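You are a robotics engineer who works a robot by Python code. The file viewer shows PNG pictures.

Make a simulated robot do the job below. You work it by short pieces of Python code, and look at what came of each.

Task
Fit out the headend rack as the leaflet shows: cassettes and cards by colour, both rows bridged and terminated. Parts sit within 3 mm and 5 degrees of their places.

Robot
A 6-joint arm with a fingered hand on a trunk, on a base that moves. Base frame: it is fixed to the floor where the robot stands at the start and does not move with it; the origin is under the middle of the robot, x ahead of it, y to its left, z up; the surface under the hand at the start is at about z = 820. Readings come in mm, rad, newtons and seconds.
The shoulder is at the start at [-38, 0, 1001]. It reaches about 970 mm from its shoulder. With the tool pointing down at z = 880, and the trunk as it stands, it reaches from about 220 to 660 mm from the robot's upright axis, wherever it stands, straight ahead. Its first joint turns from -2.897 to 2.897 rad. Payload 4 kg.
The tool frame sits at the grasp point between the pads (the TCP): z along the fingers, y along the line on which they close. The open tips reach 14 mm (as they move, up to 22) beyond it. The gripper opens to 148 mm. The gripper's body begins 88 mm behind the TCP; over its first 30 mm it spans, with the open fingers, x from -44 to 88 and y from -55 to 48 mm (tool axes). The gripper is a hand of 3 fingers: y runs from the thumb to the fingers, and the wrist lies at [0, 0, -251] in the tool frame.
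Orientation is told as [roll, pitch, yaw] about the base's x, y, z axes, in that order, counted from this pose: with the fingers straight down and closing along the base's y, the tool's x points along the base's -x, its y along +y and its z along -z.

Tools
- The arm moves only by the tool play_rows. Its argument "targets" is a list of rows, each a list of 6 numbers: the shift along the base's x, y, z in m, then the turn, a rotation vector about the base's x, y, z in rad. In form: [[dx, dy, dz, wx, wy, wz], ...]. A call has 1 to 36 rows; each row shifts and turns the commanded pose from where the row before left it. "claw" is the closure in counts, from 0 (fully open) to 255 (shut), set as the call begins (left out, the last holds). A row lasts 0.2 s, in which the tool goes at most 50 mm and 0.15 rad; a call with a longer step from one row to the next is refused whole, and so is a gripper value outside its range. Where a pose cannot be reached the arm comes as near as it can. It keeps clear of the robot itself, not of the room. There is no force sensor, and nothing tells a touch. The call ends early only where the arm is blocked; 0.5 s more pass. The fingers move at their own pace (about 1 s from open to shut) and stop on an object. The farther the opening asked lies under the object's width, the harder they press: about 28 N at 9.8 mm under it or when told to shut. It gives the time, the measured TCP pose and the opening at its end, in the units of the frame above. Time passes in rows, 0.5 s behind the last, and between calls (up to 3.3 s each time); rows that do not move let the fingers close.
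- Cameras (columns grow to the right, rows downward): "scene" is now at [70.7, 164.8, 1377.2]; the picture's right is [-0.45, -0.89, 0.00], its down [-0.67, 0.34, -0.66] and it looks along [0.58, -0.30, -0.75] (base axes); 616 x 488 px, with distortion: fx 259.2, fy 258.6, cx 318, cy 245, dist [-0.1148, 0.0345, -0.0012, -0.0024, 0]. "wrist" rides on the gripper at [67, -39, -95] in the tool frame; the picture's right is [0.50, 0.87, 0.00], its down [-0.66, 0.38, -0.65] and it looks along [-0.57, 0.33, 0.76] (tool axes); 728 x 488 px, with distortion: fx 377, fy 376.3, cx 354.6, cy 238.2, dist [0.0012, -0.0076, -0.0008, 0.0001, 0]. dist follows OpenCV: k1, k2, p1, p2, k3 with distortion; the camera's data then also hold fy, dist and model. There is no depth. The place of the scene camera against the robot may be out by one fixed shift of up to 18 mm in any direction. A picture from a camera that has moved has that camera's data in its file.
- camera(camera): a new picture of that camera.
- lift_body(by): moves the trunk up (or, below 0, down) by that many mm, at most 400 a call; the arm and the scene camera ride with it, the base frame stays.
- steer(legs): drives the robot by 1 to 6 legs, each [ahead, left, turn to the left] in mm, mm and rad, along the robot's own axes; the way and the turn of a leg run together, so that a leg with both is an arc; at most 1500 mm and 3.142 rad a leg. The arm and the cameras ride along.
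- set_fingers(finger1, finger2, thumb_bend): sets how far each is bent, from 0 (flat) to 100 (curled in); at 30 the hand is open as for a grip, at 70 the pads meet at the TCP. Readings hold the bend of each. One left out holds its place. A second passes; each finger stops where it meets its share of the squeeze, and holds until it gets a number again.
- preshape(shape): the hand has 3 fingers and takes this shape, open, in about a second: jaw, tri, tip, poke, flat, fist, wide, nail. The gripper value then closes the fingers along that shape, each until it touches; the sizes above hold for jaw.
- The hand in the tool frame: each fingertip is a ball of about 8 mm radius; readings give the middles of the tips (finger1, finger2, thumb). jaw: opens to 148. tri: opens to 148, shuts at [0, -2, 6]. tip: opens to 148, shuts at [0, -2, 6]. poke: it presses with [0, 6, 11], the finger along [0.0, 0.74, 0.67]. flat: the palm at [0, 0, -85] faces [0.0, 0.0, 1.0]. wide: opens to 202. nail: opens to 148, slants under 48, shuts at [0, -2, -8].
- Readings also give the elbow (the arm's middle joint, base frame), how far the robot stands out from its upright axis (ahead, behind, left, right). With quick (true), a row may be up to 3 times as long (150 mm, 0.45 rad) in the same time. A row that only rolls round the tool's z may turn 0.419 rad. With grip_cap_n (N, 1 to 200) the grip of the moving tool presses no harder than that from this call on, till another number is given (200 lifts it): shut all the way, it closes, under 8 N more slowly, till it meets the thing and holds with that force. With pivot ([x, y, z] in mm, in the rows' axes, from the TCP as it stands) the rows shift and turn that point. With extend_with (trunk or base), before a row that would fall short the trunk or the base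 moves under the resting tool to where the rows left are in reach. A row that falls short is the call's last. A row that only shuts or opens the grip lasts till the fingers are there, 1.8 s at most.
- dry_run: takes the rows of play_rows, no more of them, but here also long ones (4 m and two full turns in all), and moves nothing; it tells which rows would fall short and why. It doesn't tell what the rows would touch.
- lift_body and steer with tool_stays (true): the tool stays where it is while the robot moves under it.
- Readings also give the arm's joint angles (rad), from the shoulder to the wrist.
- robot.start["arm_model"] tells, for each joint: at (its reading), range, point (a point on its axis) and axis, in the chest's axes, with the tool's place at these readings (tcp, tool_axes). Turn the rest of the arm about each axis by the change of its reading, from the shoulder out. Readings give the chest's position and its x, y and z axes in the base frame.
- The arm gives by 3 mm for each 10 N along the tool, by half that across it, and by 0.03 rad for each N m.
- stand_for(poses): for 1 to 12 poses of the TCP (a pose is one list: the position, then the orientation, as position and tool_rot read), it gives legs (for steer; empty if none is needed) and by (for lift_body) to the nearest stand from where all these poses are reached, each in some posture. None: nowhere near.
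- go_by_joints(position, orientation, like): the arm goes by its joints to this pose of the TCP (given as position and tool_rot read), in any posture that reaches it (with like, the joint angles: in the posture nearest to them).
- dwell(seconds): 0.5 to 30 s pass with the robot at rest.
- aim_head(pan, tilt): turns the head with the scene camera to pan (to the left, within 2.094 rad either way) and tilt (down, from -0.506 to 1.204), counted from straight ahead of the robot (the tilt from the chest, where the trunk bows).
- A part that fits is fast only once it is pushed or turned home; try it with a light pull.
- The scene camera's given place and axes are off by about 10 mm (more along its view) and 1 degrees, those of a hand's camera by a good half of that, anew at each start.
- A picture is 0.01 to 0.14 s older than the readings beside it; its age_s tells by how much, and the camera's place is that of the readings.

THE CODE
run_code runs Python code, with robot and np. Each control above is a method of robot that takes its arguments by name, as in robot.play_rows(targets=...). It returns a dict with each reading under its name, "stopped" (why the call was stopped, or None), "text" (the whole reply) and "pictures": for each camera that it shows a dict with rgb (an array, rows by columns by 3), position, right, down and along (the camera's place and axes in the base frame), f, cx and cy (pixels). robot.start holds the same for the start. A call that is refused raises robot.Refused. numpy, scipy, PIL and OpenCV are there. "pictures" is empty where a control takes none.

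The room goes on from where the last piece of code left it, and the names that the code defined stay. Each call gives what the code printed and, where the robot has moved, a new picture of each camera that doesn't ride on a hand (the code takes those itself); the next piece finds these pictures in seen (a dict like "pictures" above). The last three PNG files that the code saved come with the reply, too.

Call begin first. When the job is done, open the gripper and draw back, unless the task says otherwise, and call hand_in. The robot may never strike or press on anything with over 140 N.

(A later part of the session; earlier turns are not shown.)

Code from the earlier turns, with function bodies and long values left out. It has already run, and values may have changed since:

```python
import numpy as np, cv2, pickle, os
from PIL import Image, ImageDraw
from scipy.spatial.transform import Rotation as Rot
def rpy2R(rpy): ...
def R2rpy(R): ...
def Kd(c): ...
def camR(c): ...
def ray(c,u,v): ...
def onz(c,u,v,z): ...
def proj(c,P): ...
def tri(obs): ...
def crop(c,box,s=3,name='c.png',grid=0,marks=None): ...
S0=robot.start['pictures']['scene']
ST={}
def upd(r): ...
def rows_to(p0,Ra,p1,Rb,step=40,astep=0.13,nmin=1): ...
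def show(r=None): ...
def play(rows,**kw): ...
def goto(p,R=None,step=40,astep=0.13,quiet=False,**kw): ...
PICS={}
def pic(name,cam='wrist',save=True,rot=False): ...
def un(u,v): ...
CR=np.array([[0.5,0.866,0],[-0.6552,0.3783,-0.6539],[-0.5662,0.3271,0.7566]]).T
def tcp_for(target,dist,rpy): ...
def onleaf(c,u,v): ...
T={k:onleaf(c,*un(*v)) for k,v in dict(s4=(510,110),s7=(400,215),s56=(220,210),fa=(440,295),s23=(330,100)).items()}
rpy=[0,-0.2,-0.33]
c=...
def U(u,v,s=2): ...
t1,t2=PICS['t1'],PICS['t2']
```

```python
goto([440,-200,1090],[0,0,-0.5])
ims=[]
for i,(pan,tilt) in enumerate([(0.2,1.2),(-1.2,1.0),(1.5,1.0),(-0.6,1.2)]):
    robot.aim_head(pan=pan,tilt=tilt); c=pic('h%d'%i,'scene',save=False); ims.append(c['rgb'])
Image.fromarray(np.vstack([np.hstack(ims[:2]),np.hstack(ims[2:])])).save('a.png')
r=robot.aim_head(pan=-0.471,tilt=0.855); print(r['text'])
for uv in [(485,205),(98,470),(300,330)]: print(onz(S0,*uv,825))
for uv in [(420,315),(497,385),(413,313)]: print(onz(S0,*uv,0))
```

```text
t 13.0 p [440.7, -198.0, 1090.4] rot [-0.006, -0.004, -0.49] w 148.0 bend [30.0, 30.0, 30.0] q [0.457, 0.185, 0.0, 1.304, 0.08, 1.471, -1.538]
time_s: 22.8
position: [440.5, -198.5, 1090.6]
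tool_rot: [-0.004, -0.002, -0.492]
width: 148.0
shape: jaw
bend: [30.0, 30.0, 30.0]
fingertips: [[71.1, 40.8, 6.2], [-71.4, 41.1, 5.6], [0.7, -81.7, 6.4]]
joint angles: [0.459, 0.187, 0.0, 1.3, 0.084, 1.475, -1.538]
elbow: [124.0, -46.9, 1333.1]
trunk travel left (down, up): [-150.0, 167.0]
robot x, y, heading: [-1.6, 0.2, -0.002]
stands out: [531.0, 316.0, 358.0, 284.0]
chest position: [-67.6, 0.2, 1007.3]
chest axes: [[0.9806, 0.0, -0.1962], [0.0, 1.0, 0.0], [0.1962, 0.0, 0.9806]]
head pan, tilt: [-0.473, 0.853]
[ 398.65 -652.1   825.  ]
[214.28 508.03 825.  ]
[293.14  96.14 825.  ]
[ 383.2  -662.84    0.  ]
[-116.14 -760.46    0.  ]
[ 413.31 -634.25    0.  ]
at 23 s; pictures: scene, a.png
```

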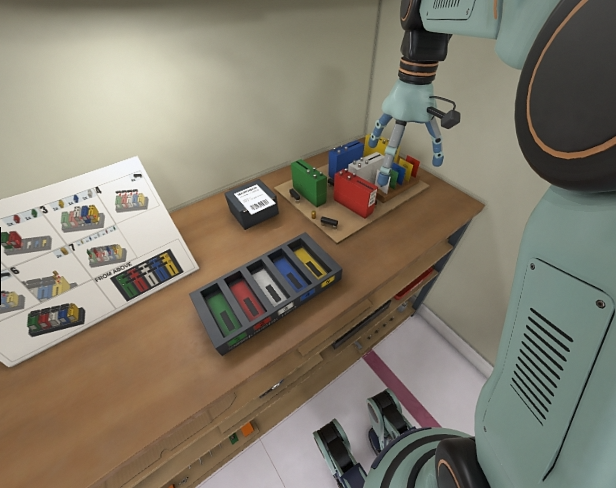

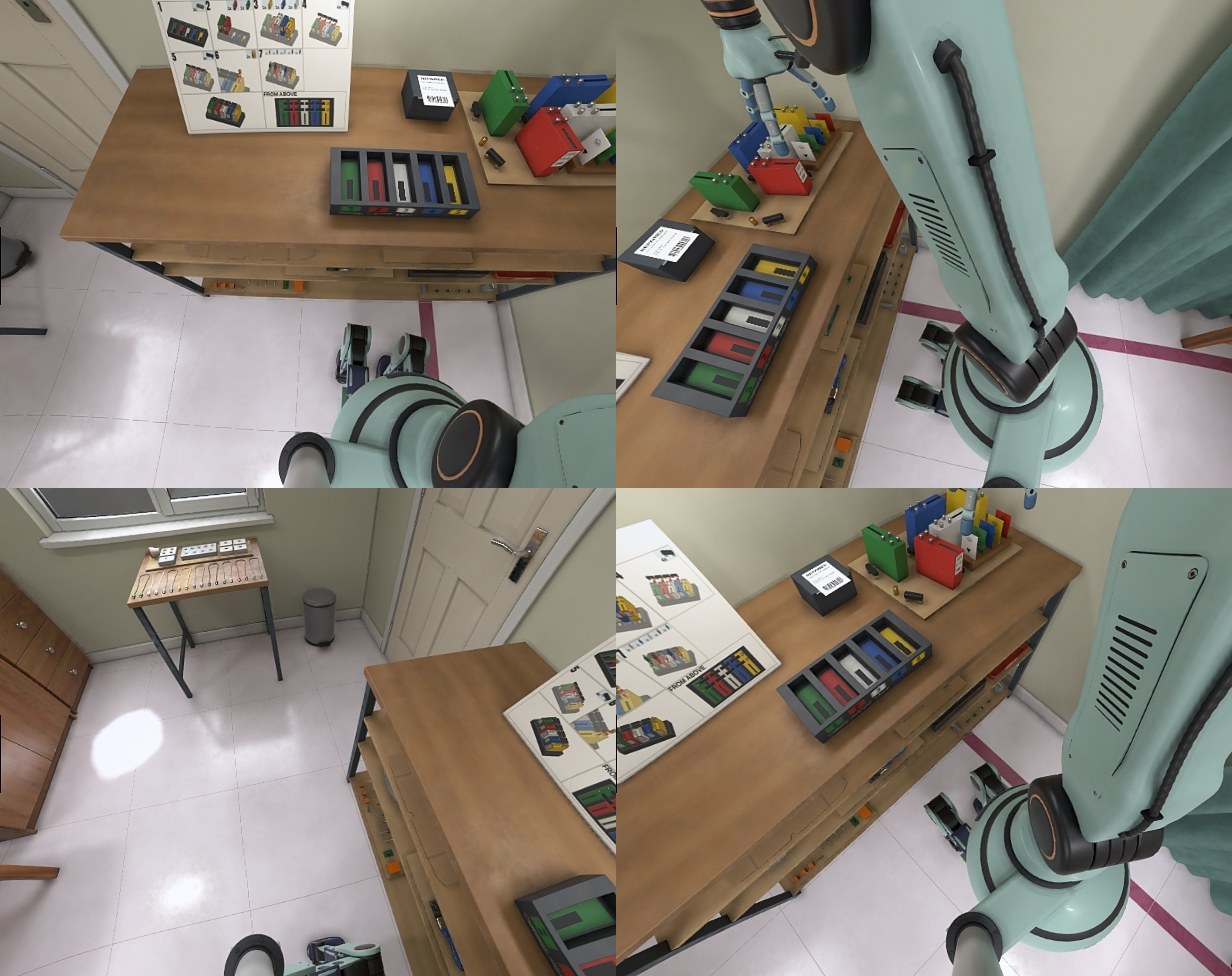

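```python
r=goto([120,-380,1090],[0,0,-1.2]); print(r['text'])
for P in [[[700,-100,900,0,0,0],[490,230,930,0,0,0]],[[600,-210,900,0,0,0],[420,230,900,0,0,0]],[[760,-360,900,0,0,0]],[[760,-360,900,0,0,0],[460,50,900,0,0,0]],[[780,-470,900,0,0,0],[460,0,900,0,0,0]],[[820,-450,840,0,0,0]]]:
    print(P,robot.stand_for(poses=P)['text'].replace('\n',' '))
```

```text
t 25.2 p [119.9, -383.4, 1088.5] rot [0.004, -0.001, -1.208] w 148.0 bend [30.0, 30.0, 30.0] q [1.349, 0.019, 0.0, 1.691, 0.201, 1.391, -1.744]
time_s: 25.2
position: [119.9, -383.4, 1088.5]
tool_rot: [0.004, -0.001, -1.208]
width: 148.0
shape: jaw
bend: [30.0, 30.0, 30.0]
fingertips: [[71.1, 40.8, 6.2], [-71.4, 41.1, 5.6], [0.7, -81.7, 6.4]]
joint angles: [1.349, 0.019, 0.0, 1.691, 0.201, 1.391, -1.744]
elbow: [44.0, -43.7, 1364.0]
joints allow a turn about the tool's z of: [4.712, -1.222]
trunk travel left (down, up): [-150.0, 167.0]
robot x, y, heading: [-1.6, 0.2, -0.002]
stands out: [260.0, 316.0, 358.0, 447.0]
chest position: [-67.6, 0.1, 1007.3]
chest axes: [[0.9806, 0.0001, -0.1962], [-0.0001, 1.0, 0.0], [0.1962, 0.0, 0.9806]]
head pan, tilt: [-0.473, 0.853]
[[700, -100, 900, 0, 0, 0], [490, 230, 930, 0, 0, 0]] legs: [[75.0, -225.0, 0.0]] by: 100.0
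[[600, -210, 900, 0, 0, 0], [420, 230, 900, 0, 0, 0]] legs: [[75.0, -225.0, 0.0]] by: 100.0
[[760, -360, 900, 0, 0, 0]] legs: [[75.0, -300.0, 0.0], [0.0, 0.0, 1.571]] by: 100.0
[[760, -360, 900, 0, 0, 0], [460, 50, 900, 0, 0, 0]] legs: [[75.0, -300.0, 0.0], [0.0, 0.0, 1.571]] by: 100.0
[[780, -470, 900, 0, 0, 0], [460, 0, 900, 0, 0, 0]] legs: None by: None
[[820, -450, 840, 0, 0, 0]] legs: None by: None
at 25 s; pictures: scene
```

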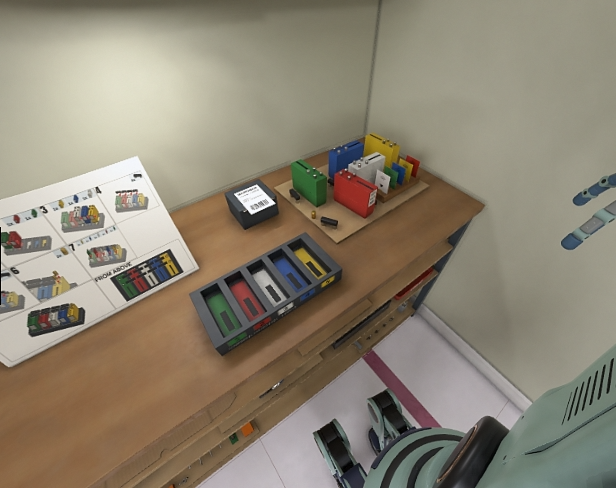

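```python
import time
goto([300,-280,1090],[0,0,-0.5])
r=upd(robot.lift_body(by=100)); print(r['text'])
goto([300,-280,1090],[0,0.35,-0.4])
c=pic('e1',save=False); crop(c,(0,0,728,488),2,'a.png',grid=50)
```

```text
t 26.8 p [301.0, -277.5, 1091.3] rot [-0.005, 0.005, -0.49] w 148.0 bend [30.0, 30.0, 30.0] q [0.805, 0.0, 0.0, 1.6, 0.138, 1.408, -1.895]
time_s: 28.5
position: [300.1, -278.6, 1190.7]
tool_rot: [-0.002, -0.001, -0.495]
width: 148.0
shape: jaw
bend: [30.0, 30.0, 30.0]
fingertips: [[71.1, 40.8, 6.2], [-71.4, 41.1, 5.6], [0.7, -81.7, 6.4]]
joint angles: [0.792, 0.014, 0.0, 1.623, 0.11, 1.395, -1.88]
elbow: [55.9, -32.1, 1464.4]
trunk travel left (down, up): [-250.0, 67.0]
robot x, y, heading: [-1.6, 0.2, -0.002]
stands out: [391.0, 293.0, 358.0, 363.0]
chest position: [-61.4, 0.1, 1103.0]
chest axes: [[0.9882, 0.0, -0.1534], [0.0, 1.0, 0.0], [0.1534, 0.0, 0.9882]]
head pan, tilt: [-0.473, 0.853]
t 29.6 p [302.1, -282.0, 1089.6] rot [-0.002, 0.356, -0.4] w 148.0 bend [30.0, 30.0, 30.0] q [0.702, 0.297, 0.0, 1.555, -0.009, 1.51, -1.881]
at 30 s; pictures: scene, a.png
```

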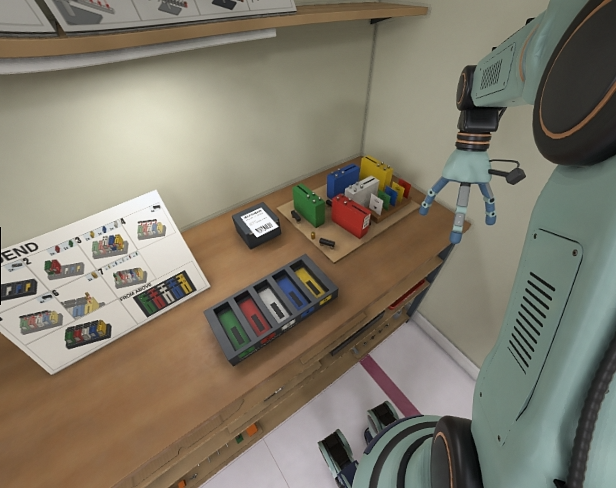

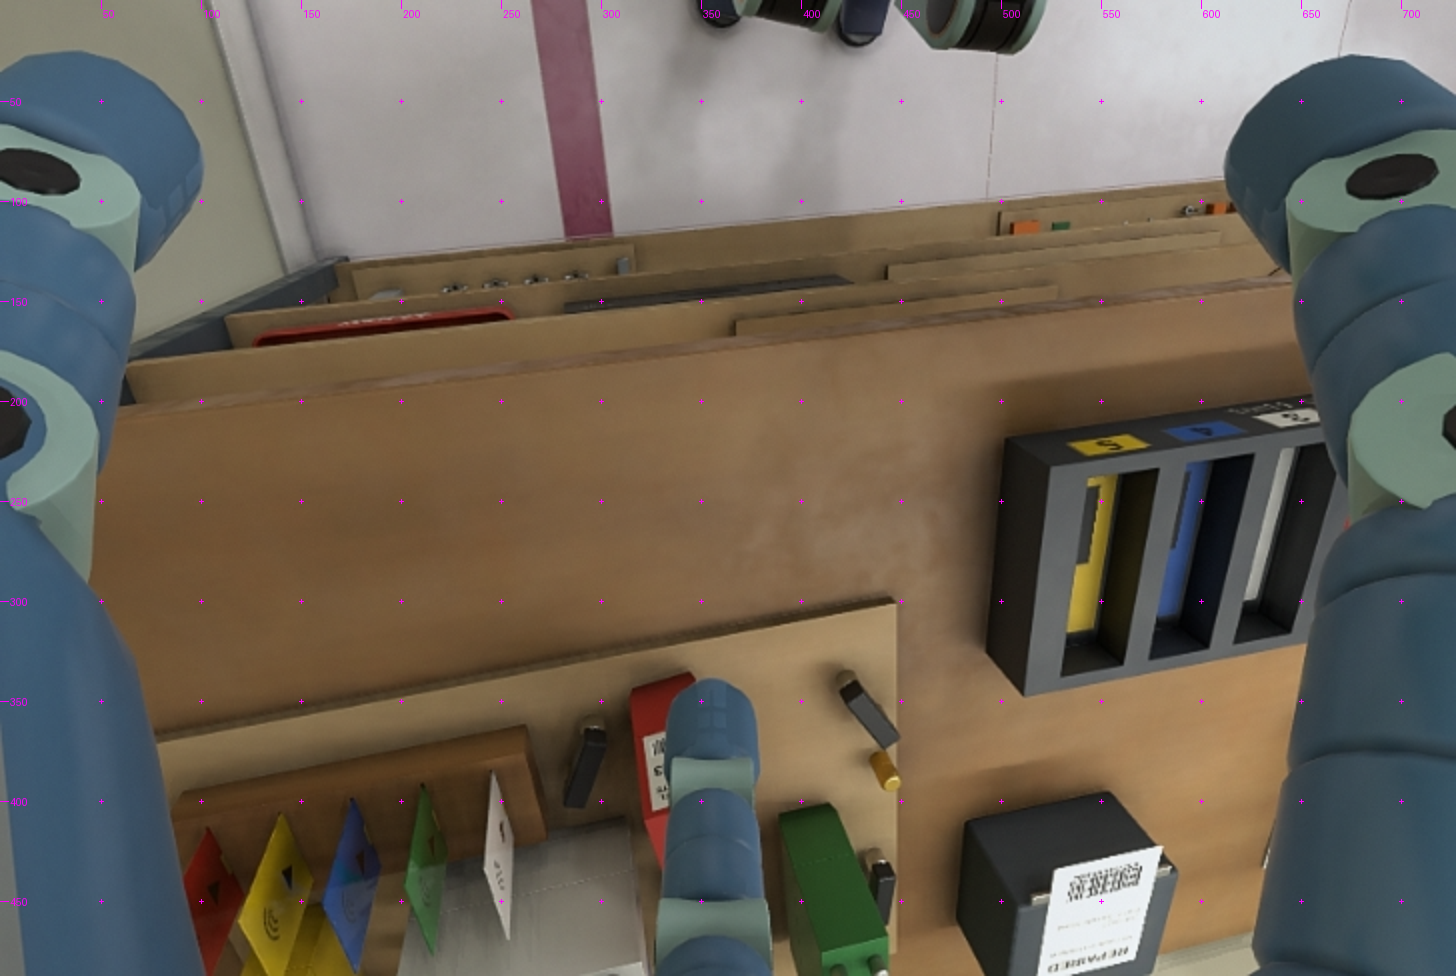

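```python
c=PICS['e1']
for uv in [(62,202),(367,167),(640,140)]: print(onz(c,*uv,824))
robot.aim_head(pan=-0.3,tilt=0.3); a=pic('sh1','scene',save=False)
upd(robot.lift_body(by=-100)); b=pic('sh2','scene',save=False)
upd(robot.lift_body(by=100))
Image.fromarray(np.hstack([a['rgb'],b['rgb']])).save('a.png'); print(a['position'],b['position'])
```

```text
[ 385.27 -506.01  824.  ]
[ 335.57 -219.04  824.  ]
[285.98  96.68 824.  ]
[  93.2  172.9 1539.3] [ 101.1  172.8 1443.5]
at 35 s; pictures: scene, a.png
```

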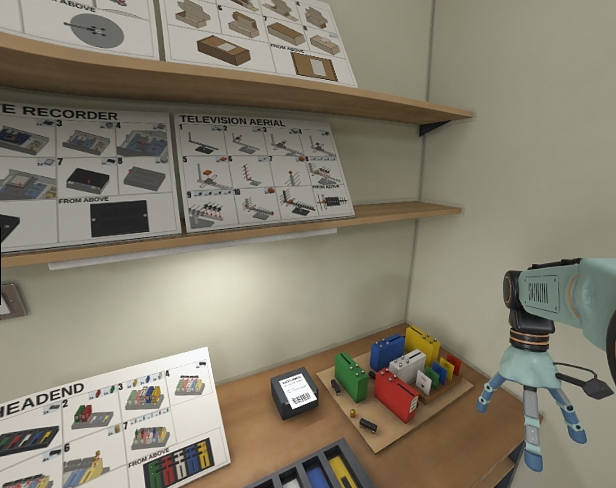

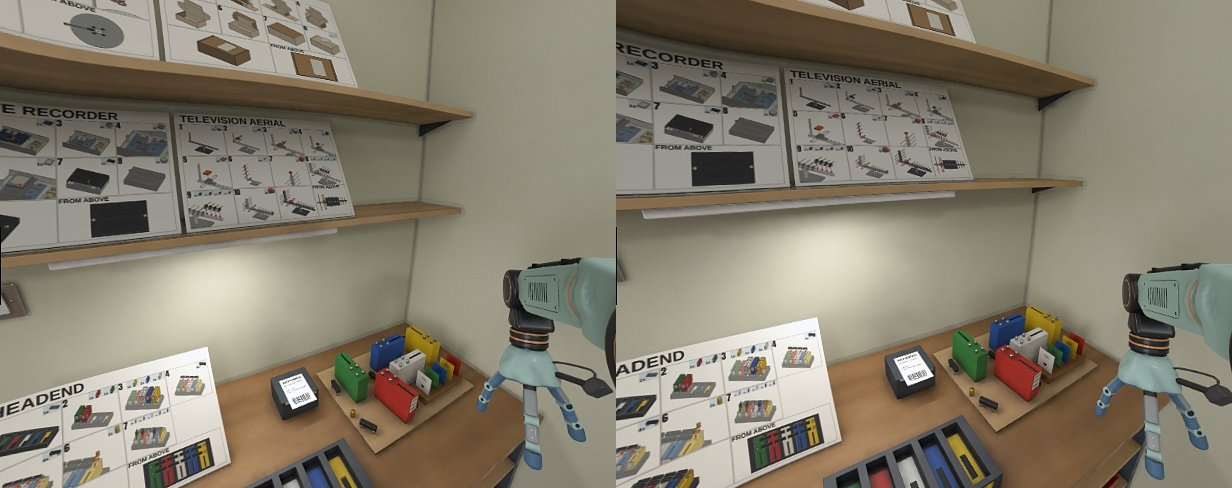

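```python
a,b=PICS['sh1'],PICS['sh2']
for nme,p,q in [('shelf end',(462,210),(1083-616,184)),('lamp R',(337,232),(954-616,196)),('lamp L',(50,268),(644-616,218)),('leaf bot',(356,217),(975-616,179)),('leaf bot2',(186,233),(794-616,187)),('upper',(473,114),(1095-616,81)),('corner',(407,322),(1027-616,306)),('leafTR',(207,347),(817-616,317))]:
    print(nme,tri([(a,*p),(b,*q)]))
t2=PICS['t2']
print('table back right',onz(t2,*U(866,229),824),'back edge',onz(t2,*U(150,378),824), 'right edge',onz(t2,*U(1310,703),824))
robot.aim_head(pan=-0.471,tilt=0.855);
```

```text
shelf end (array([ 817.19, -613.17, 1389.31]), [array([-0.2, -0. ]), array([0.2, 0. ])])
lamp R (array([ 715.15,  -71.83, 1369.05]), [array([-0.4, -0. ]), array([0.4, 0. ])])
lamp L (array([ 629.63,  526.43, 1367.32]), [array([-0.3,  0.1]), array([ 0.4, -0.1])])
leaf bot (array([ 687.41, -113.69, 1412.37]), [array([0.1, 0. ]), array([-0.1, -0. ])])
leaf bot2 (array([ 664.31,  285.36, 1406.74]), [array([-0.3,  0. ]), array([ 0.3, -0. ])])
upper (array([ 777.06, -564.99, 1712.12]), [array([0.1, 0. ]), array([-0.1,  0. ])])
corner (array([ 991.17, -567.94,  806.09]), [array([0.3, 0.1]), array([-0.3, -0.1])])
leafTR (array([ 694.57,  286.83, 1093.98]), [array([ 0.1, -0. ]), array([-0.1,  0. ])])
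table back right [1001.53 -541.04  824.  ] back edge [901.29  43.03 824.  ] right edge [ 508.5  -630.67  824.  ]
at 36 s; pictures: scene
```

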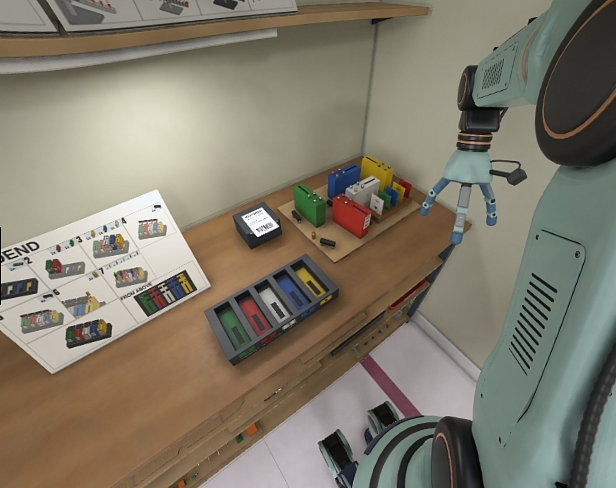

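```python
goto([380,-100,1090],[0,0,0])
MAP={}
for sh in ['jaw','tip','nail','tri']:
    upd(robot.preshape(shape=sh)); MAP[sh]=[]
    for cl in [0,60,120,150,180,200,220,235,255]:
        r=play([[0]*6],claw=cl); MAP[sh].append((cl,r['width'],r['fingertips'],r['bend'])); print(sh,cl,r['width'],r['fingertips'],r['bend'])
        if cl==200:
            pic('f_'+sh,save=False); pic('fs_'+sh,'scene',save=False)
Image.fromarray(np.vstack([np.hstack([PICS['f_jaw']['rgb'],PICS['f_tip']['rgb']]),np.hstack([PICS['f_nail']['rgb'],PICS['f_tri']['rgb']])])).save('a.png')
u,v=proj(PICS['fs_jaw'],ST['p'])[0].astype(int)
Image.fromarray(np.hstack([np.array(crop(PICS['fs_'+s],(u-45,v-90,u+45,v+30),4,None)) for s in MAP])).save('b.png')
```

```text
t 37.4 p [380.7, -99.1, 1089.9] rot [-0.003, 0.001, -0.002] w 148.0 bend [30.0, 30.0, 30.0] q [0.262, 0.01, 0.0, 1.873, 0.04, 1.108, -1.845]
jaw 0 148.0 [[71.1, 40.8, 6.2], [-71.4, 41.1, 5.6], [0.7, -81.7, 6.4]] [30.0, 30.0, 30.0]
jaw 60 107.8 [[54.4, 31.4, 6.9], [-54.2, 32.5, 5.6], [-0.4, -63.9, 6.5]] [40.0, 40.0, 41.0]
jaw 120 77.6 [[39.6, 23.9, 6.1], [-40.3, 23.8, 5.5], [0.2, -46.6, 6.0]] [49.0, 49.0, 49.0]
jaw 150 60.1 [[33.4, 19.0, 5.9], [-33.2, 18.6, 6.4], [-0.1, -39.2, 6.0]] [54.0, 54.0, 53.0]
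jaw 180 39.1 [[19.1, 10.6, 4.0], [-18.6, 11.2, 3.3], [-0.4, -25.1, 5.0]] [63.0, 63.0, 59.0]
jaw 200 32.0 [[20.1, 11.4, 5.8], [-19.7, 12.3, 6.6], [-0.8, -24.0, 6.7]] [62.0, 62.0, 61.0]
jaw 220 19.5 [[16.4, 8.8, 6.0], [-16.0, 8.7, 5.8], [0.8, -18.0, 5.9]] [65.0, 65.0, 65.0]
jaw 235 11.3 [[12.0, 6.4, 5.9], [-11.7, 6.9, 5.6], [-0.5, -13.7, 5.7]] [67.0, 67.0, 67.0]
jaw 255 0.2 [[6.8, 3.2, 5.9], [-6.2, 2.9, 5.4], [0.4, -5.4, 6.5]] [70.0, 70.0, 70.0]
tip 0 147.7 [[71.1, 40.4, 6.0], [-71.2, 41.4, 6.1], [-0.3, -82.1, 5.5]] [30.0, 30.0, 30.0]
tip 60 112.3 [[56.2, 31.7, 5.6], [-55.8, 31.7, 6.1], [0.3, -64.3, 6.1]] [40.0, 40.0, 40.0]
tip 120 78.1 [[41.3, 22.5, 6.1], [-40.7, 22.3, 5.7], [-0.3, -48.2, 6.4]] [49.0, 49.0, 49.0]
tip 150 59.8 [[33.6, 19.1, 5.4], [-32.1, 19.0, 6.2], [0.0, -37.8, 6.3]] [54.0, 54.0, 54.0]
tip 180 43.2 [[23.8, 14.7, 5.5], [-24.6, 14.1, 5.5], [-0.1, -27.3, 5.1]] [60.0, 60.0, 58.0]
tip 200 32.7 [[18.9, 11.7, 5.4], [-18.9, 11.1, 6.3], [0.6, -21.4, 5.3]] [63.0, 63.0, 61.0]
tip 220 20.2 [[14.6, 9.3, 6.3], [-14.9, 8.7, 6.2], [0.0, -17.8, 5.9]] [65.0, 65.0, 65.0]
tip 235 11.6 [[10.0, 6.2, 4.9], [-9.7, 5.1, 5.0], [0.2, -12.0, 5.1]] [69.0, 69.0, 67.0]
tip 255 0.0 [[6.7, 2.9, 5.7], [-7.2, 3.3, 5.8], [0.6, -6.4, 6.5]] [70.0, 70.0, 70.0]
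nail 0 147.6 [[70.5, 40.7, 5.6], [-71.4, 41.1, 5.1], [0.3, -82.7, 5.6]] [30.0, 30.0, 30.0]
nail 60 110.7 [[56.5, 31.7, 6.3], [-55.8, 32.0, 5.4], [-0.7, -64.6, 5.9]] [40.0, 40.0, 41.0]
nail 120 77.5 [[39.4, 22.8, 5.7], [-39.4, 23.9, 6.2], [-0.1, -46.9, 5.2]] [49.0, 49.0, 49.0]
nail 150 60.7 [[33.2, 18.6, -0.8], [-33.2, 18.8, 0.0], [-0.2, -37.3, -0.8]] [55.0, 55.0, 46.0]
nail 180 42.3 [[24.1, 13.7, -8.0], [-24.5, 14.2, -7.4], [0.2, -30.4, -7.7]] [63.0, 63.0, 51.0]
nail 200 30.9 [[18.8, 11.1, -8.7], [-18.0, 11.0, -9.0], [0.1, -22.7, -8.1]] [68.0, 68.0, 55.0]
nail 220 20.2 [[15.1, 9.3, -9.2], [-14.9, 8.6, -9.6], [-0.3, -17.7, -8.1]] [71.0, 71.0, 58.0]
nail 235 10.3 [[9.3, 4.4, -10.8], [-8.5, 5.1, -10.3], [0.1, -12.1, -9.0]] [74.0, 74.0, 61.0]
nail 255 0.0 [[5.9, 3.7, -7.6], [-6.1, 4.3, -7.4], [-0.7, -5.6, -9.3]] [75.0, 75.0, 64.0]
tri 0 147.1 [[71.1, 40.4, 6.4], [-71.0, 41.1, 6.3], [-0.7, -82.1, 5.4]] [30.0, 30.0, 31.0]
tri 60 108.2 [[51.2, 29.2, 5.5], [-50.8, 29.3, 6.3], [0.4, -62.7, 5.9]] [42.0, 42.0, 40.0]
tri 120 75.0 [[37.2, 20.7, 6.2], [-36.5, 21.0, 5.4], [-0.8, -48.3, 5.9]] [51.0, 51.0, 48.0]
tri 150 59.6 [[32.7, 18.9, 5.8], [-32.2, 19.3, 6.8], [1.0, -38.6, 5.4]] [54.0, 55.0, 54.0]
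tri 180 41.8 [[23.4, 13.2, 4.5], [-23.0, 13.5, 4.9], [-0.5, -27.3, 4.5]] [60.0, 61.0, 59.0]
tri 200 32.5 [[20.1, 11.2, 5.9], [-20.0, 12.5, 6.5], [0.4, -23.0, 5.9]] [62.0, 61.0, 61.0]
tri 220 20.5 [[9.6, 6.1, 3.1], [-10.2, 6.8, 2.9], [0.0, -15.1, 4.1]] [69.0, 69.0, 65.0]
tri 235 13.0 [[10.4, 6.2, 4.9], [-11.5, 5.8, 5.0], [-0.3, -13.2, 5.6]] [68.0, 68.0, 66.0]
tri 255 0.0 [[6.1, 3.9, 7.2], [-5.8, 3.9, 6.3], [0.0, -7.1, 5.2]] [70.0, 70.0, 70.0]
at 79 s; pictures: scene, a.png, b.png
```

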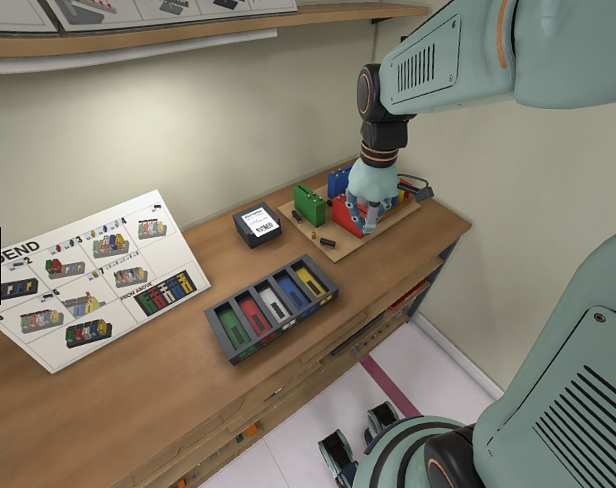

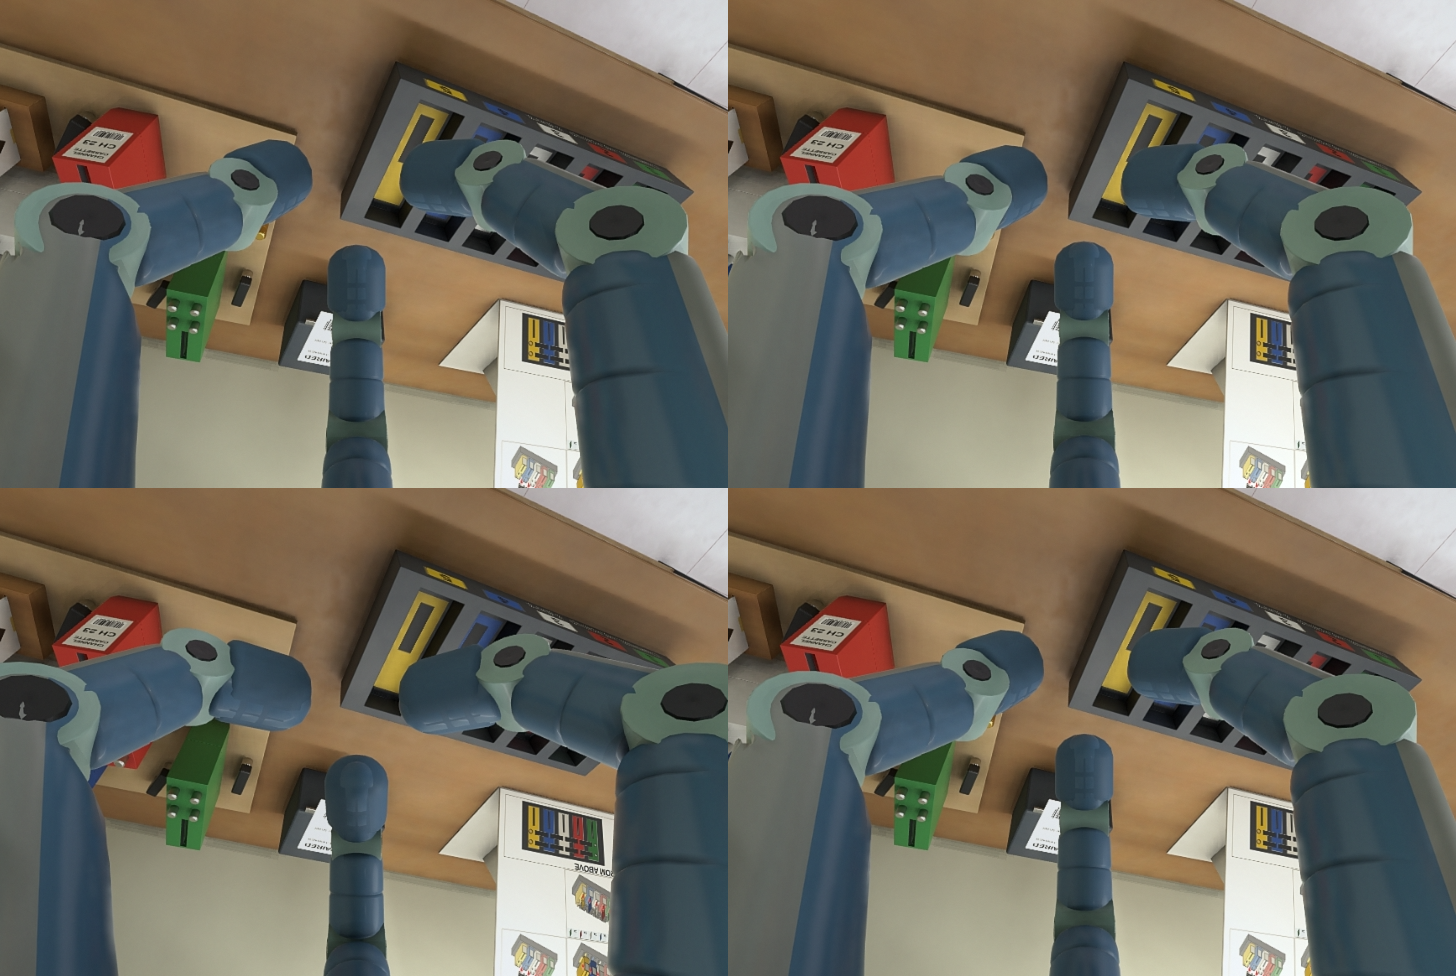

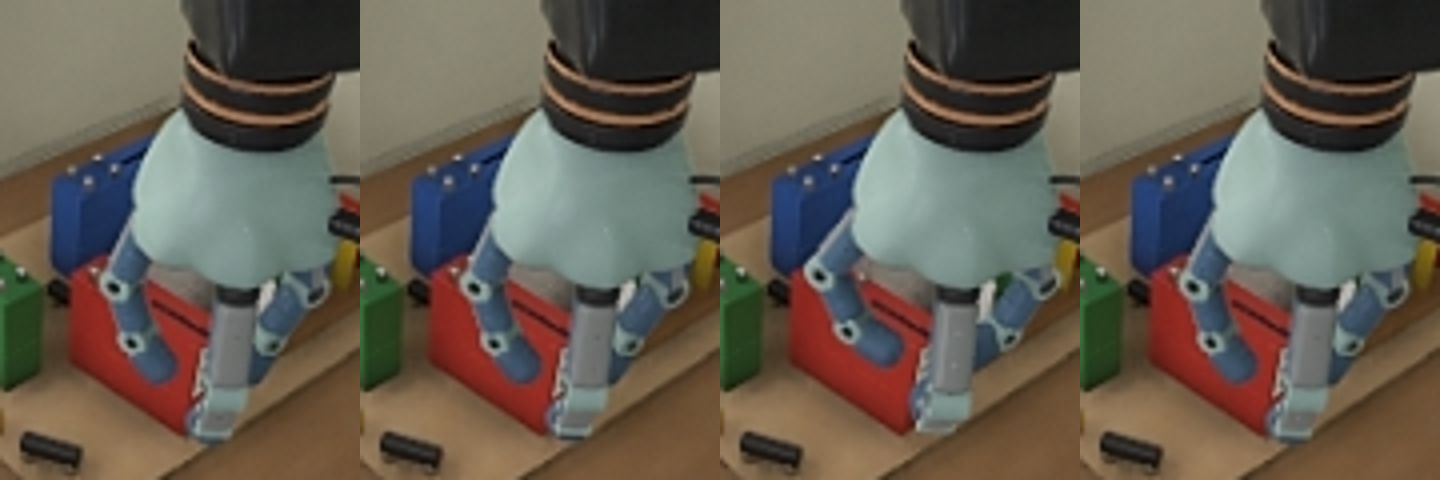

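```python
upd(robot.preshape(shape='jaw')); play([[0]*6],claw=0)
def base(): return np.array(ST['r']['robot x, y, heading'],float)
def drive(x,y,h=None,**kw):
    b=base(); d=np.array([x,y])-b[:2]; c,s=np.cos(b[2]),np.sin(b[2])
    if h is not None and abs(h-b[2])>0.01:
        legs=[[0,0,float(h-b[2])]]; c,s=np.cos(h),np.sin(h)
    else: legs=[]
    if np.linalg.norm(d)>2: legs.append([float(c*d[0]+s*d[1]),float(-s*d[0]+c*d[1]),0.])
    r=upd(robot.steer(legs=legs,**kw)); print('base',r['robot x, y, heading'],'stands',r['stands out']); return r
r=drive(35,-225,0.163); print(r['text'])
```

```text
base [36.9, -228.6, 0.173] stands [463.0, 293.0, 357.0, 260.0]
time_s: 83.6
position: [431.3, -259.3, 1090.9]
tool_rot: [-0.002, 0.0, 0.17]
width: 147.6
shape: jaw
bend: [30.0, 30.0, 30.0]
fingertips: [[71.2, 40.5, 6.1], [-70.0, 40.3, 5.5], [0.1, -82.4, 6.4]]
joint angles: [0.265, 0.01, 0.0, 1.873, 0.045, 1.108, -1.85]
elbow: [108.5, -227.0, 1461.2]
trunk travel left (down, up): [-250.0, 67.0]
robot x, y, heading: [36.9, -228.6, 0.173]
stands out: [463.0, 293.0, 357.0, 260.0]
chest position: [-20.8, -238.1, 1102.0]
chest axes: [[0.9731, 0.1708, -0.1545], [-0.1728, 0.985, 0.0005], [0.1522, 0.0262, 0.988]]
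head pan, tilt: [-0.469, 0.853]
at 84 s; pictures: scene
```

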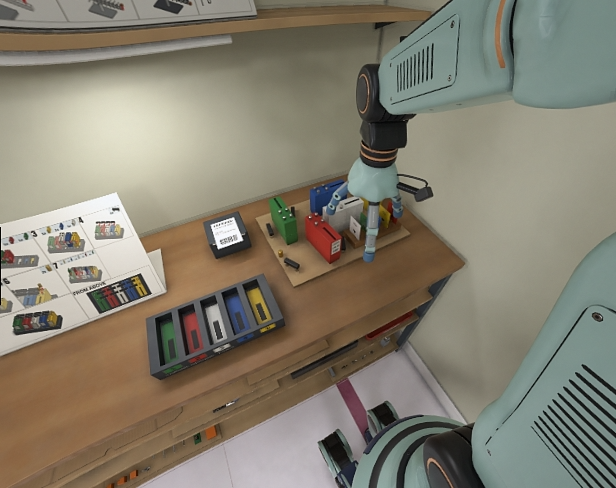

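```python
def dry(p,R):
    R=np.array(R,float); R=rpy2R(R) if R.shape==(3,) else R
    rows=[[float(x) for x in q] for q in rows_to(ST['p'],ST['R'],p,R,120,0.4)]
    return robot.dry_run(targets=rows)['text']
views=[([640,-200,930],250,[0,0,-0.4]),([630,-200,930],240,[0,0,0.6]),([620,-190,920],250,[0,0,-1.5]),([590,-200,920],250,[0,0,-2.3]),([680,-330,920],250,[0,0,-0.9]),([680,-330,920],260,[0,0,0.2])]
for i,(t,d,rpy) in enumerate(views):
    p=tcp_for(t,d,rpy); print(p,dry(p,rpy))
```

```text
[ 554.68 -210.37 1024.15] every row is in reach
fingertips at the last pose, as now bent (base frame): [[505.0, -144.0, 1018.0], [636.0, -200.0, 1018.0], [523.0, -285.0, 1017.0]]
[ 595.45 -271.5  1016.58] every row is in reach
fingertips at the last pose, as now bent (base frame): [[513.0, -277.0, 1010.0], [631.0, -197.0, 1010.0], [642.0, -339.0, 1010.0]]
[ 572.06 -118.66 1014.15] every row is in reach
fingertips at the last pose, as now bent (base frame): [[608.0, -45.0, 1008.0], [618.0, -186.0, 1008.0], [490.0, -124.0, 1008.0]]
[ 607.77 -115.91 1014.15] every row is in reach
fingertips at the last pose, as now bent (base frame): [[685.0, -90.0, 1007.0], [591.0, -196.0, 1007.0], [546.0, -61.0, 1007.0]]
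[ 600.15 -298.19 1014.15] every row is in reach
fingertips at the last pose, as now bent (base frame): [[588.0, -217.0, 1008.0], [676.0, -328.0, 1008.0], [536.0, -349.0, 1007.0]]
[ 610.53 -391.06 1021.72] every row is in reach
fingertips at the last pose, as now bent (base frame): [[532.0, -365.0, 1015.0], [672.0, -336.0, 1015.0], [627.0, -471.0, 1015.0]]
at 84 s; pictures: scene
```

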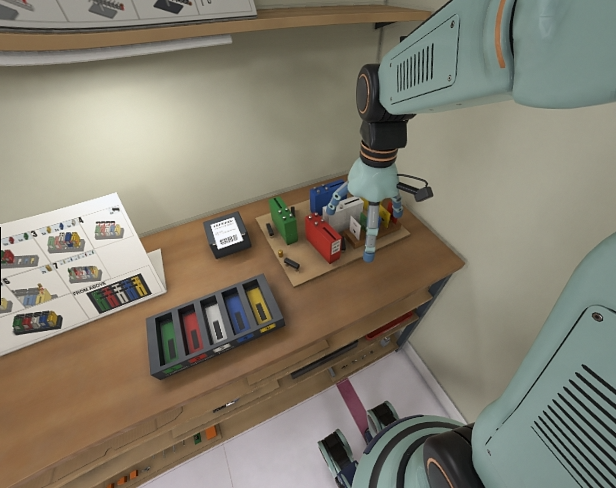

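```python
order=[1,5,0,4,2,3]
for i in order:
    t,d,rpy=views[i]; goto(tcp_for(t,d,rpy),rpy); pic('v%d'%i,save=False)
def sheet(names,fn,rot=True,cols=2):
    ims=[PICS[n]['rgb'][::-1,::-1] if rot else PICS[n]['rgb'] for n in names]
    while len(ims)%cols: ims.append(np.zeros_like(ims[0]))
    Image.fromarray(np.vstack([np.hstack(ims[i:i+cols]) for i in range(0,len(ims),cols)])).save(fn)
sheet(['v0','v1','v2','v3'],'a.png'); sheet(['v4','v5'],'b.png')
```

```text
t 85.1 p [595.9, -272.7, 1015.3] rot [0.001, 0.002, 0.603] w 147.6 bend [30.0, 30.0, 30.0] q [0.257, 0.504, 0.0, 1.333, 0.042, 1.157, -2.271]
t 86.3 p [612.7, -387.3, 1023.3] rot [0.005, -0.004, 0.204] w 147.6 bend [30.0, 30.0, 30.0] q [0.454, 0.609, 0.0, 1.138, 0.079, 1.255, -2.073]
t 87.9 p [553.6, -210.6, 1024.6] rot [-0.005, 0.003, -0.403] w 147.6 bend [30.0, 30.0, 30.0] q [0.143, 0.375, 0.0, 1.525, 0.021, 1.093, -1.145]
t 89.1 p [598.9, -300.5, 1014.1] rot [0.003, -0.002, -0.907] w 147.6 bend [30.0, 30.0, 30.0] q [0.305, 0.522, 0.0, 1.312, 0.052, 1.155, -0.813]
t 90.6 p [570.5, -119.8, 1012.8] rot [0.004, -0.002, -1.497] w 147.6 bend [30.0, 30.0, 30.0] q [-0.024, 0.457, 0.0, 1.417, -0.007, 1.11, 0.127]
t 92.7 p [608.0, -113.8, 1013.8] rot [-0.009, 0.004, -2.299] w 147.6 bend [30.0, 30.0, 30.0] q [-0.017, 0.567, 0.0, 1.216, 0.009, 1.204, 0.915]
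at 93 s; pictures: scene, a.png, b.png
```

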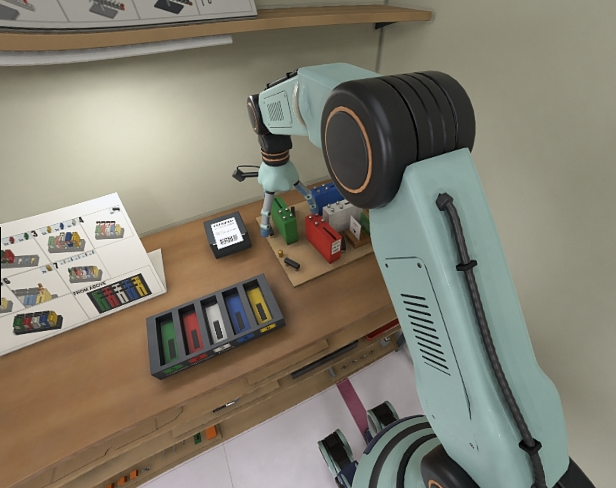

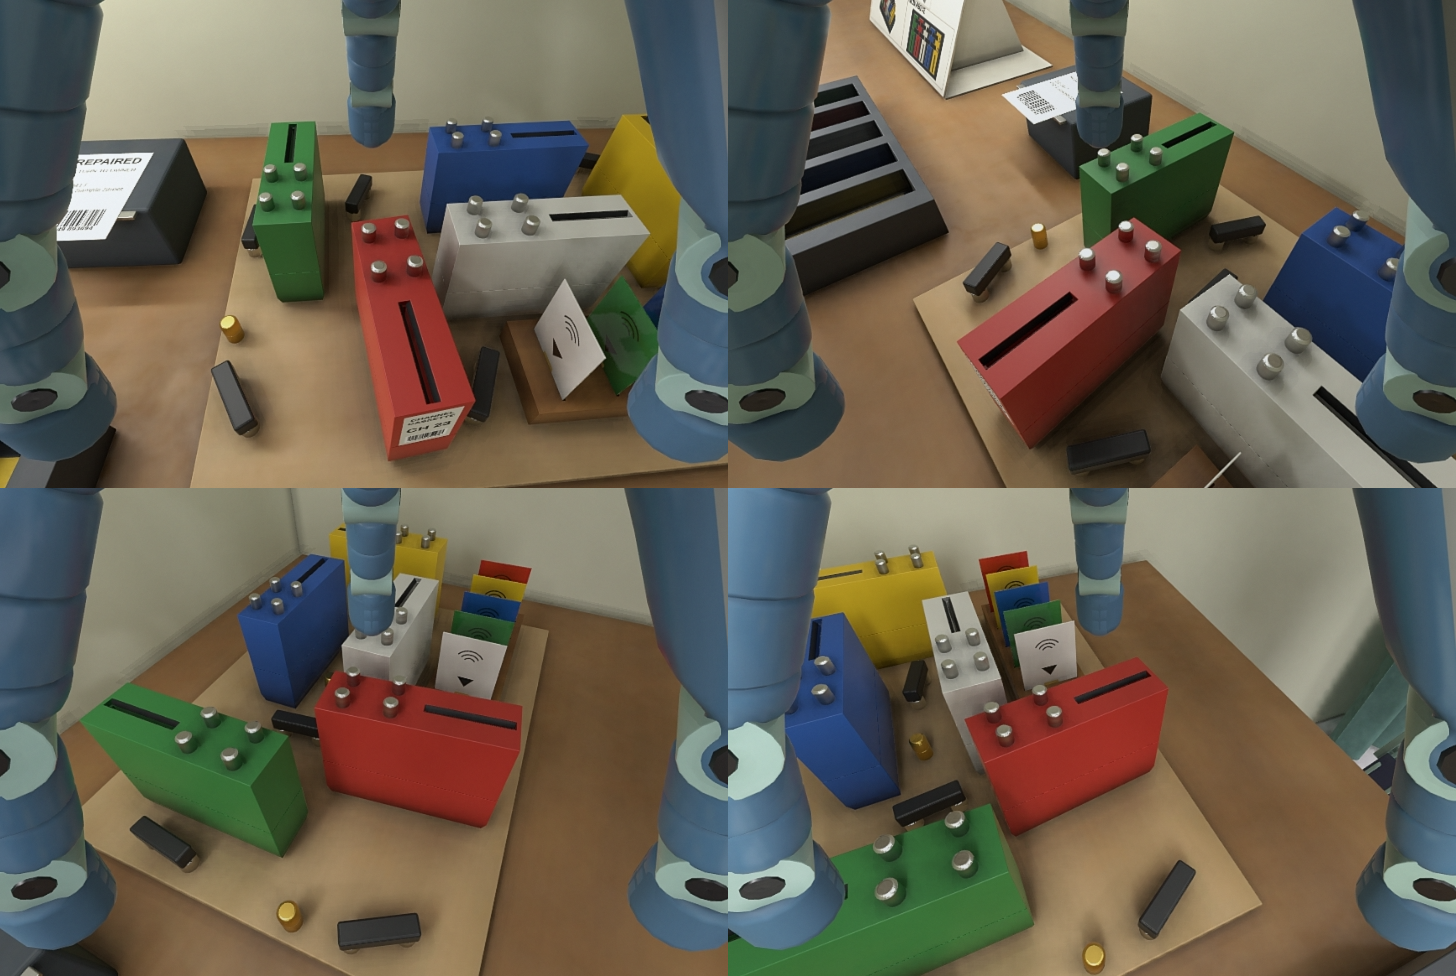

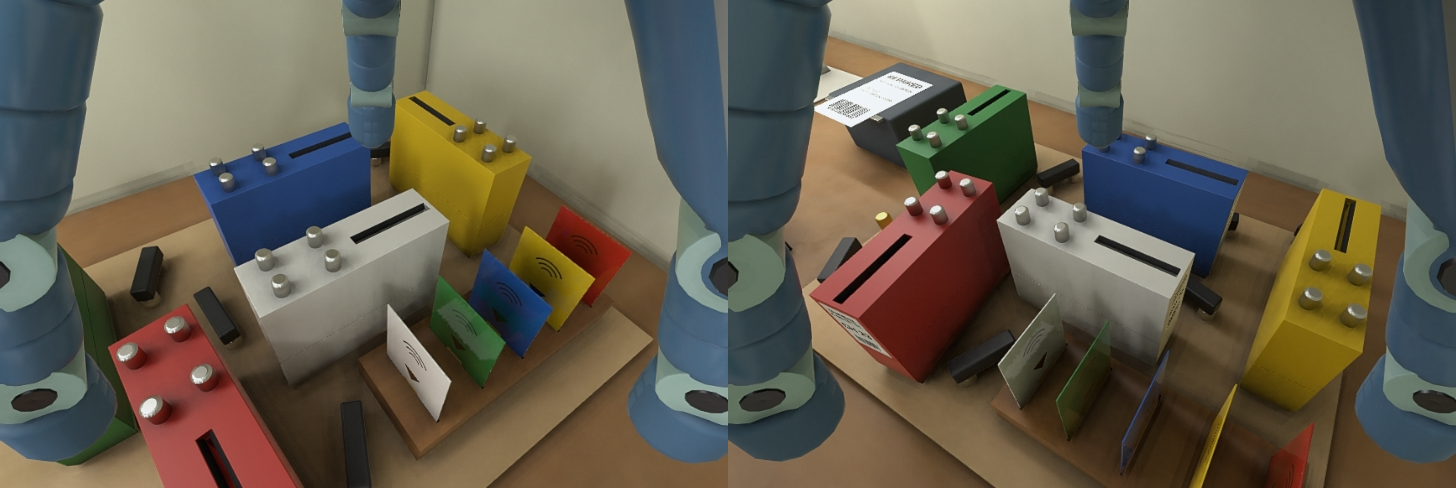

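```python
lib3 = r'''
from scipy.optimize import least_squares
from scipy.ndimage import map_coordinates, gaussian_filter
CAL=np.zeros(6)
def cal(c,k=None,extra=None):
    k=CAL if k is None else k
    if extra is not None: k=k+extra
    R=camR(c); R2=R@Rot.from_rotvec(k[3:6]/1000).as_matrix()
    d=dict(c); d['position']=np.array(c['position'])+R@k[:3]; d['right'],d['down'],d['along']=R2.T
    return d
def fproj(c,P):
    Q=(np.atleast_2d(P)-c['position'])@np.array([c['right'],c['down'],c['along']]).T
    x=Q[:,0]/Q[:,2];y=Q[:,1]/Q[:,2];k1,k2,p1,p2,k3=c['dist'];r2=x*x+y*y
    f=1+k1*r2+k2*r2*r2
    return np.c_[c['f']*(x*f+2*p1*x*y+p2*(r2+2*x*x))+c['cx'], c['fy']*(y*f+p1*(r2+2*y*y)+2*p2*x*y)+c['cy']]
def Rz(a): return Rot.from_euler('z',a).as_matrix()
def hits(o,P,box,eps=0.6):
    # box=(R,t,lo,hi); True where the segment o->P passes through the box
    R,t,lo,hi=box; a=(o-t)@R; b=(P-t)@R; d=b-a; d[np.abs(d)<1e-9]=1e-9
    t1=(np.array(lo)+eps-a)/d; t2=(np.array(hi)-eps-a)/d
    tn=np.minimum(t1,t2).max(1); tf=np.maximum(t1,t2).min(1)
    return (tn<tf)&(tn<1)&(tf>0)
def box_edges(lo,hi):
    x0,y0,z0=lo;x1,y1,z1=hi;E=[]
    q=[(x0,y0),(x1,y0),(x1,y1),(x0,y1)]
    for i in range(4):
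        a,b=q[i],q[(i+1)%4]; E.append([(*a,z1),(*b,z1)])
    for a in q: E.append([(*a,z0),(*a,z1)])
    for i in range(4):
        a,b=q[i],q[(i+1)%4]; E.append([(*a,z0),(*b,z0)])
    return np.array(E,float)
def rect_edges(x0,x1,y0,y1,z): return box_edges((x0,y0,z),(x1,y1,z))[:4]
_sm={}
def smooth(c):
    k=id(c['rgb'])
    if k not in _sm: _sm[k]=(c['rgb'],gaussian_filter(np.sqrt(c['rgb'].astype(float)+4)*16,(0.6,0.6,0)))
    return _sm[k][1]
def edge_search(c,uv,nrm,rng=4,thr=3):
    im=smooth(c); s=np.arange(-rng-1,rng+1.01,0.25); tg=np.c_[-nrm[:,1],nrm[:,0]]
    prof=0
    for o in (-1.5,-.5,.5,1.5):
        P=uv[:,None,:]+s[None,:,None]*nrm[:,None,:]+o*tg[:,None,:]
        prof=prof+np.stack([map_coordinates(im[...,k],[P[...,1],P[...,0]],order=1,mode='nearest') for k in range(3)],-1)/4
    g=np.linalg.norm(prof[:,4:]-prof[:,:-4],axis=-1); ss=s[2:-2]
    w=np.exp(-0.5*(ss/(rng*0.9))**2)
    pk=np.zeros_like(g,bool); pk[:,2:-2]=(g[:,2:-2]>=g[:,1:-3])&(g[:,2:-2]>g[:,3:-1])
    j=np.clip(np.argmax(g*w*pk,1),2,len(ss)-3); i=np.arange(len(uv))
    a,b,d=g[i,j-2],g[i,j],g[i,j+2]; den=a-2*b+d; den[np.abs(den)<1e-6]=-1e-6
    off=ss[j]+np.clip(0.5*(a-d)/den,-1,1)*0.5
    ok=pk[i,j]&(b>thr)
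    return uv+off[:,None]*nrm, ok, b
OPENMASK=np.zeros((488,728),np.uint8)
for poly in [[(0,0),(106,0),(100,110),(88,190),(78,230),(86,345),(120,385),(120,430),(80,466),(0,466)],[(338,0),(404,0),(400,135),(385,152),(358,152),(344,135)],[(620,0),(728,0),(728,468),(660,468),(622,430),(622,385),(656,345),(662,250),(675,200),(655,160)]]:
    cv2.fillPoly(OPENMASK,[np.array([(727-u,487-v) for u,v in poly])],1)
def fit(model,x0,cams,sig=None,free=None,rngs=(6,4,2.5,2),masks=None,camfn=None,sp=5,thr=3,verbose=True,extra_res=None):
    """model(x)->(edges Nx2x3, boxes). camfn(x,i)->camera"""
    x=np.array(x0,float); xin=x.copy(); free=np.arange(len(x)) if free is None else np.array(free)
    if camfn is None:
        cc=[cal(c) for c in cams]; camfn=lambda x,i: cc[i]
    for rng in rngs:
        E,boxes=model(x); obs=[]
        for i,c0 in enumerate(cams):
            c=camfn(x,i); a=fproj(c,E[:,0]); b=fproj(c,E[:,1]); ln=np.linalg.norm(b-a,axis=1)
            idx=[];ts=[]
            for e in range(len(E)):
                if ((E[e]-c['position'])@c['along']).min()<20 or ln[e]<5: continue
                n=int(min(60,max(1,(ln[e]-4)//sp))); idx+=[e]*n; ts+=list((2+(np.arange(n)+.5)/n*(ln[e]-4))/ln[e])
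            if not idx: obs.append(None); continue
            idx=np.array(idx);ts=np.array(ts)[:,None]; P=E[idx,0]*(1-ts)+E[idx,1]*ts
            uv=fproj(c,P); tg=fproj(c,P+(E[idx,1]-E[idx,0])*1e-3)-uv; tg/=np.linalg.norm(tg,axis=1)[:,None]; nr=np.c_[-tg[:,1],tg[:,0]]
            H,W=c['rgb'].shape[:2]
            ok=(uv[:,0]>6)&(uv[:,0]<W-7)&(uv[:,1]>6)&(uv[:,1]<H-7)
            for bx in boxes: ok&=~hits(c['position'],P,bx)
            m=c0.get('mask',OPENMASK if W==728 else None) if masks is None else masks[i]
            if m is not None: ok&=m[np.clip(uv[:,1].round().astype(int),0,H-1),np.clip(uv[:,0].round().astype(int),0,W-1)]==0
            idx,ts,uv,nr=idx[ok],ts[ok],uv[ok],nr[ok]
            if not len(idx): obs.append(None); continue
            q,ok,g=edge_search(c,uv,nr,rng,thr)
            obs.append((idx[ok],ts[ok],q[ok],nr[ok],np.clip(g[ok]/15,0.3,1)))
        def res(z,pr=True):
            y=x.copy(); y[free]=z; E,_=model(y); out=[]
            for i,o in enumerate(obs):
                if o is None or not len(o[0]): continue
                idx,ts,q,nr,w=o
                d=((fproj(camfn(y,i),E[idx,0]*(1-ts)+E[idx,1]*ts)-q)*nr).sum(1)
                if pr:
                    s=rng/5; d=w*np.sign(d)*s*np.sqrt(np.log1p((d/s)**2))
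                out.append(d)
            if pr and sig is not None: out.append(((y-xin)/sig)[free])
            if pr and extra_res is not None: out.append(extra_res(y))
            return np.concatenate(out)
        s=least_squares(res,x[free],x_scale='jac',max_nfev=15); x[free]=s.x
    d=res(x[free],False)
    if verbose: print('n',len(d),'median |res| %.2f px, inliers(<1px) %.2f'%(np.median(np.abs(d)),(np.abs(d)<1).mean()))
    fit.obs=obs; fit.d=d; fit.J=s.jac
    return x
def overlay(c,E,boxes=(),box=None,s=2,col=(0,255,255),pts=None,name=None,rot=True,im=None):
    H,W=c['rgb'].shape[:2]; box=box or (0,0,W,H); box=tuple(int(b) for b in box)
    if im is None: im=crop(c,box,s,None)
    d=ImageDraw.Draw(im)
    for a,b in E:
        ln=np.linalg.norm(np.diff(fproj(c,np.array([a,b])),axis=0))
        t=np.linspace(0,1,int(min(400,max(3,ln*s/4))))[:,None]; P=a*(1-t)+b*t; ok=(P-c['position'])@c['along']>20
        for bx in boxes: ok&=~hits(c['position'],P,bx)
        for u,v in (fproj(c,P[ok])-box[:2]+.5)*s: d.point([u-.5,v-.5],fill=col); d.point([u+.5,v-.5],fill=col)
    if pts is not None:
        for u,v in (fproj(c,np.array(pts,float))-box[:2]+.5)*s: d.line([u-3,v,u+3,v],fill=(255,0,255)); d.line([u,v-3,u,v+3],fill=(255,0,255))
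    if rot: im=im.rotate(180)
    if name: im.save(name)
    return im
'''
open('lib3.py','w').write(lib3); exec(lib3)
def R1(u,v): return (727-u,487-v)
V={i:PICS['v%d'%i] for i in range(6)}
def posts2pose(c,pp):
    # pp: two rear posts, two front posts (rotated-image px)
    P=np.array([onz(c,*R1(*p),941) for p in pp]); rear=P[:2].mean(0); fr=P[2:].mean(0); d=rear-fr
    a=np.arctan2(d[1],d[0]); print(np.linalg.norm(d),np.linalg.norm(P[0]-P[1]),np.linalg.norm(P[2]-P[3]),rear,a)
    return rear,a
I={}
I['g']=posts2pose(V[0],[(265,199),(301,196),(269,171),(299,168)])
I['r']=posts2pose(V[0],[(368,229),(402,224),(378,267),(415,262)])
I['w']=posts2pose(V[0],[(475,201),(484,225),(521,198),(532,222)])
I['b']=posts2pose(V[0],[(451,123),(457,137),(487,121),(495,135)])
I['y']=posts2pose(V[5],[(1311-728,295),(1356-728,311),(1322-728,256),(1363-728,269)])
c=V[0]
for nme,uv in dict(c1=(351,220),c2=(409,215),c3=(475,400),c4=(393,418),s1=(398,302),s2=(411,301),s3=(440,401),s4=(424,405)).items():
    P=onz(c,*R1(*uv),932); print(nme,P,Rz(I['r'][1]).T@(P-I['r'][0]))
```

```text
31.934304071721773 25.00245017811093 22.458633372126496 [ 665.8  -133.78  941.  ] -2.89176429738117
32.25970202691659 22.829918853066456 22.69669921189083 [ 646.36 -207.75  941.  ] 0.31365921690086007
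32.83238449945396 23.416409580341384 23.745652811139415 [ 667.17 -269.89  941.  ] 1.7842609467218624
32.41920669292514 21.694712524257206 22.010045266323914 [ 767.6  -254.82  941.  ] 1.7922876285825615
33.466145588656026 23.096089851410493 22.800810862118208 [ 723.23 -457.93  941.  ] -2.954217482920761
c1 [ 658.38 -182.89  932.  ] [19.1  19.94 -9.  ]
c2 [ 668.33 -222.82  932.  ] [ 16.24 -21.12  -9.  ]
c3 [ 543.81 -261.99  932.  ] [-114.29  -19.96   -9.  ]
c4 [ 530.71 -223.13  932.  ] [-114.76   21.05   -9.  ]
s1 [ 595.14 -220.59  932.  ] [-52.68   3.59  -9.  ]
s2 [ 596.75 -228.07  932.  ] [-53.46  -4.02  -9.  ]
s3 [ 541.28 -245.1   932.  ] [-111.48   -3.11   -9.  ]
s4 [ 538.45 -237.45  932.  ] [-111.81    5.04   -9.  ]
at 93 s; pictures: none, as the robot has not moved
```

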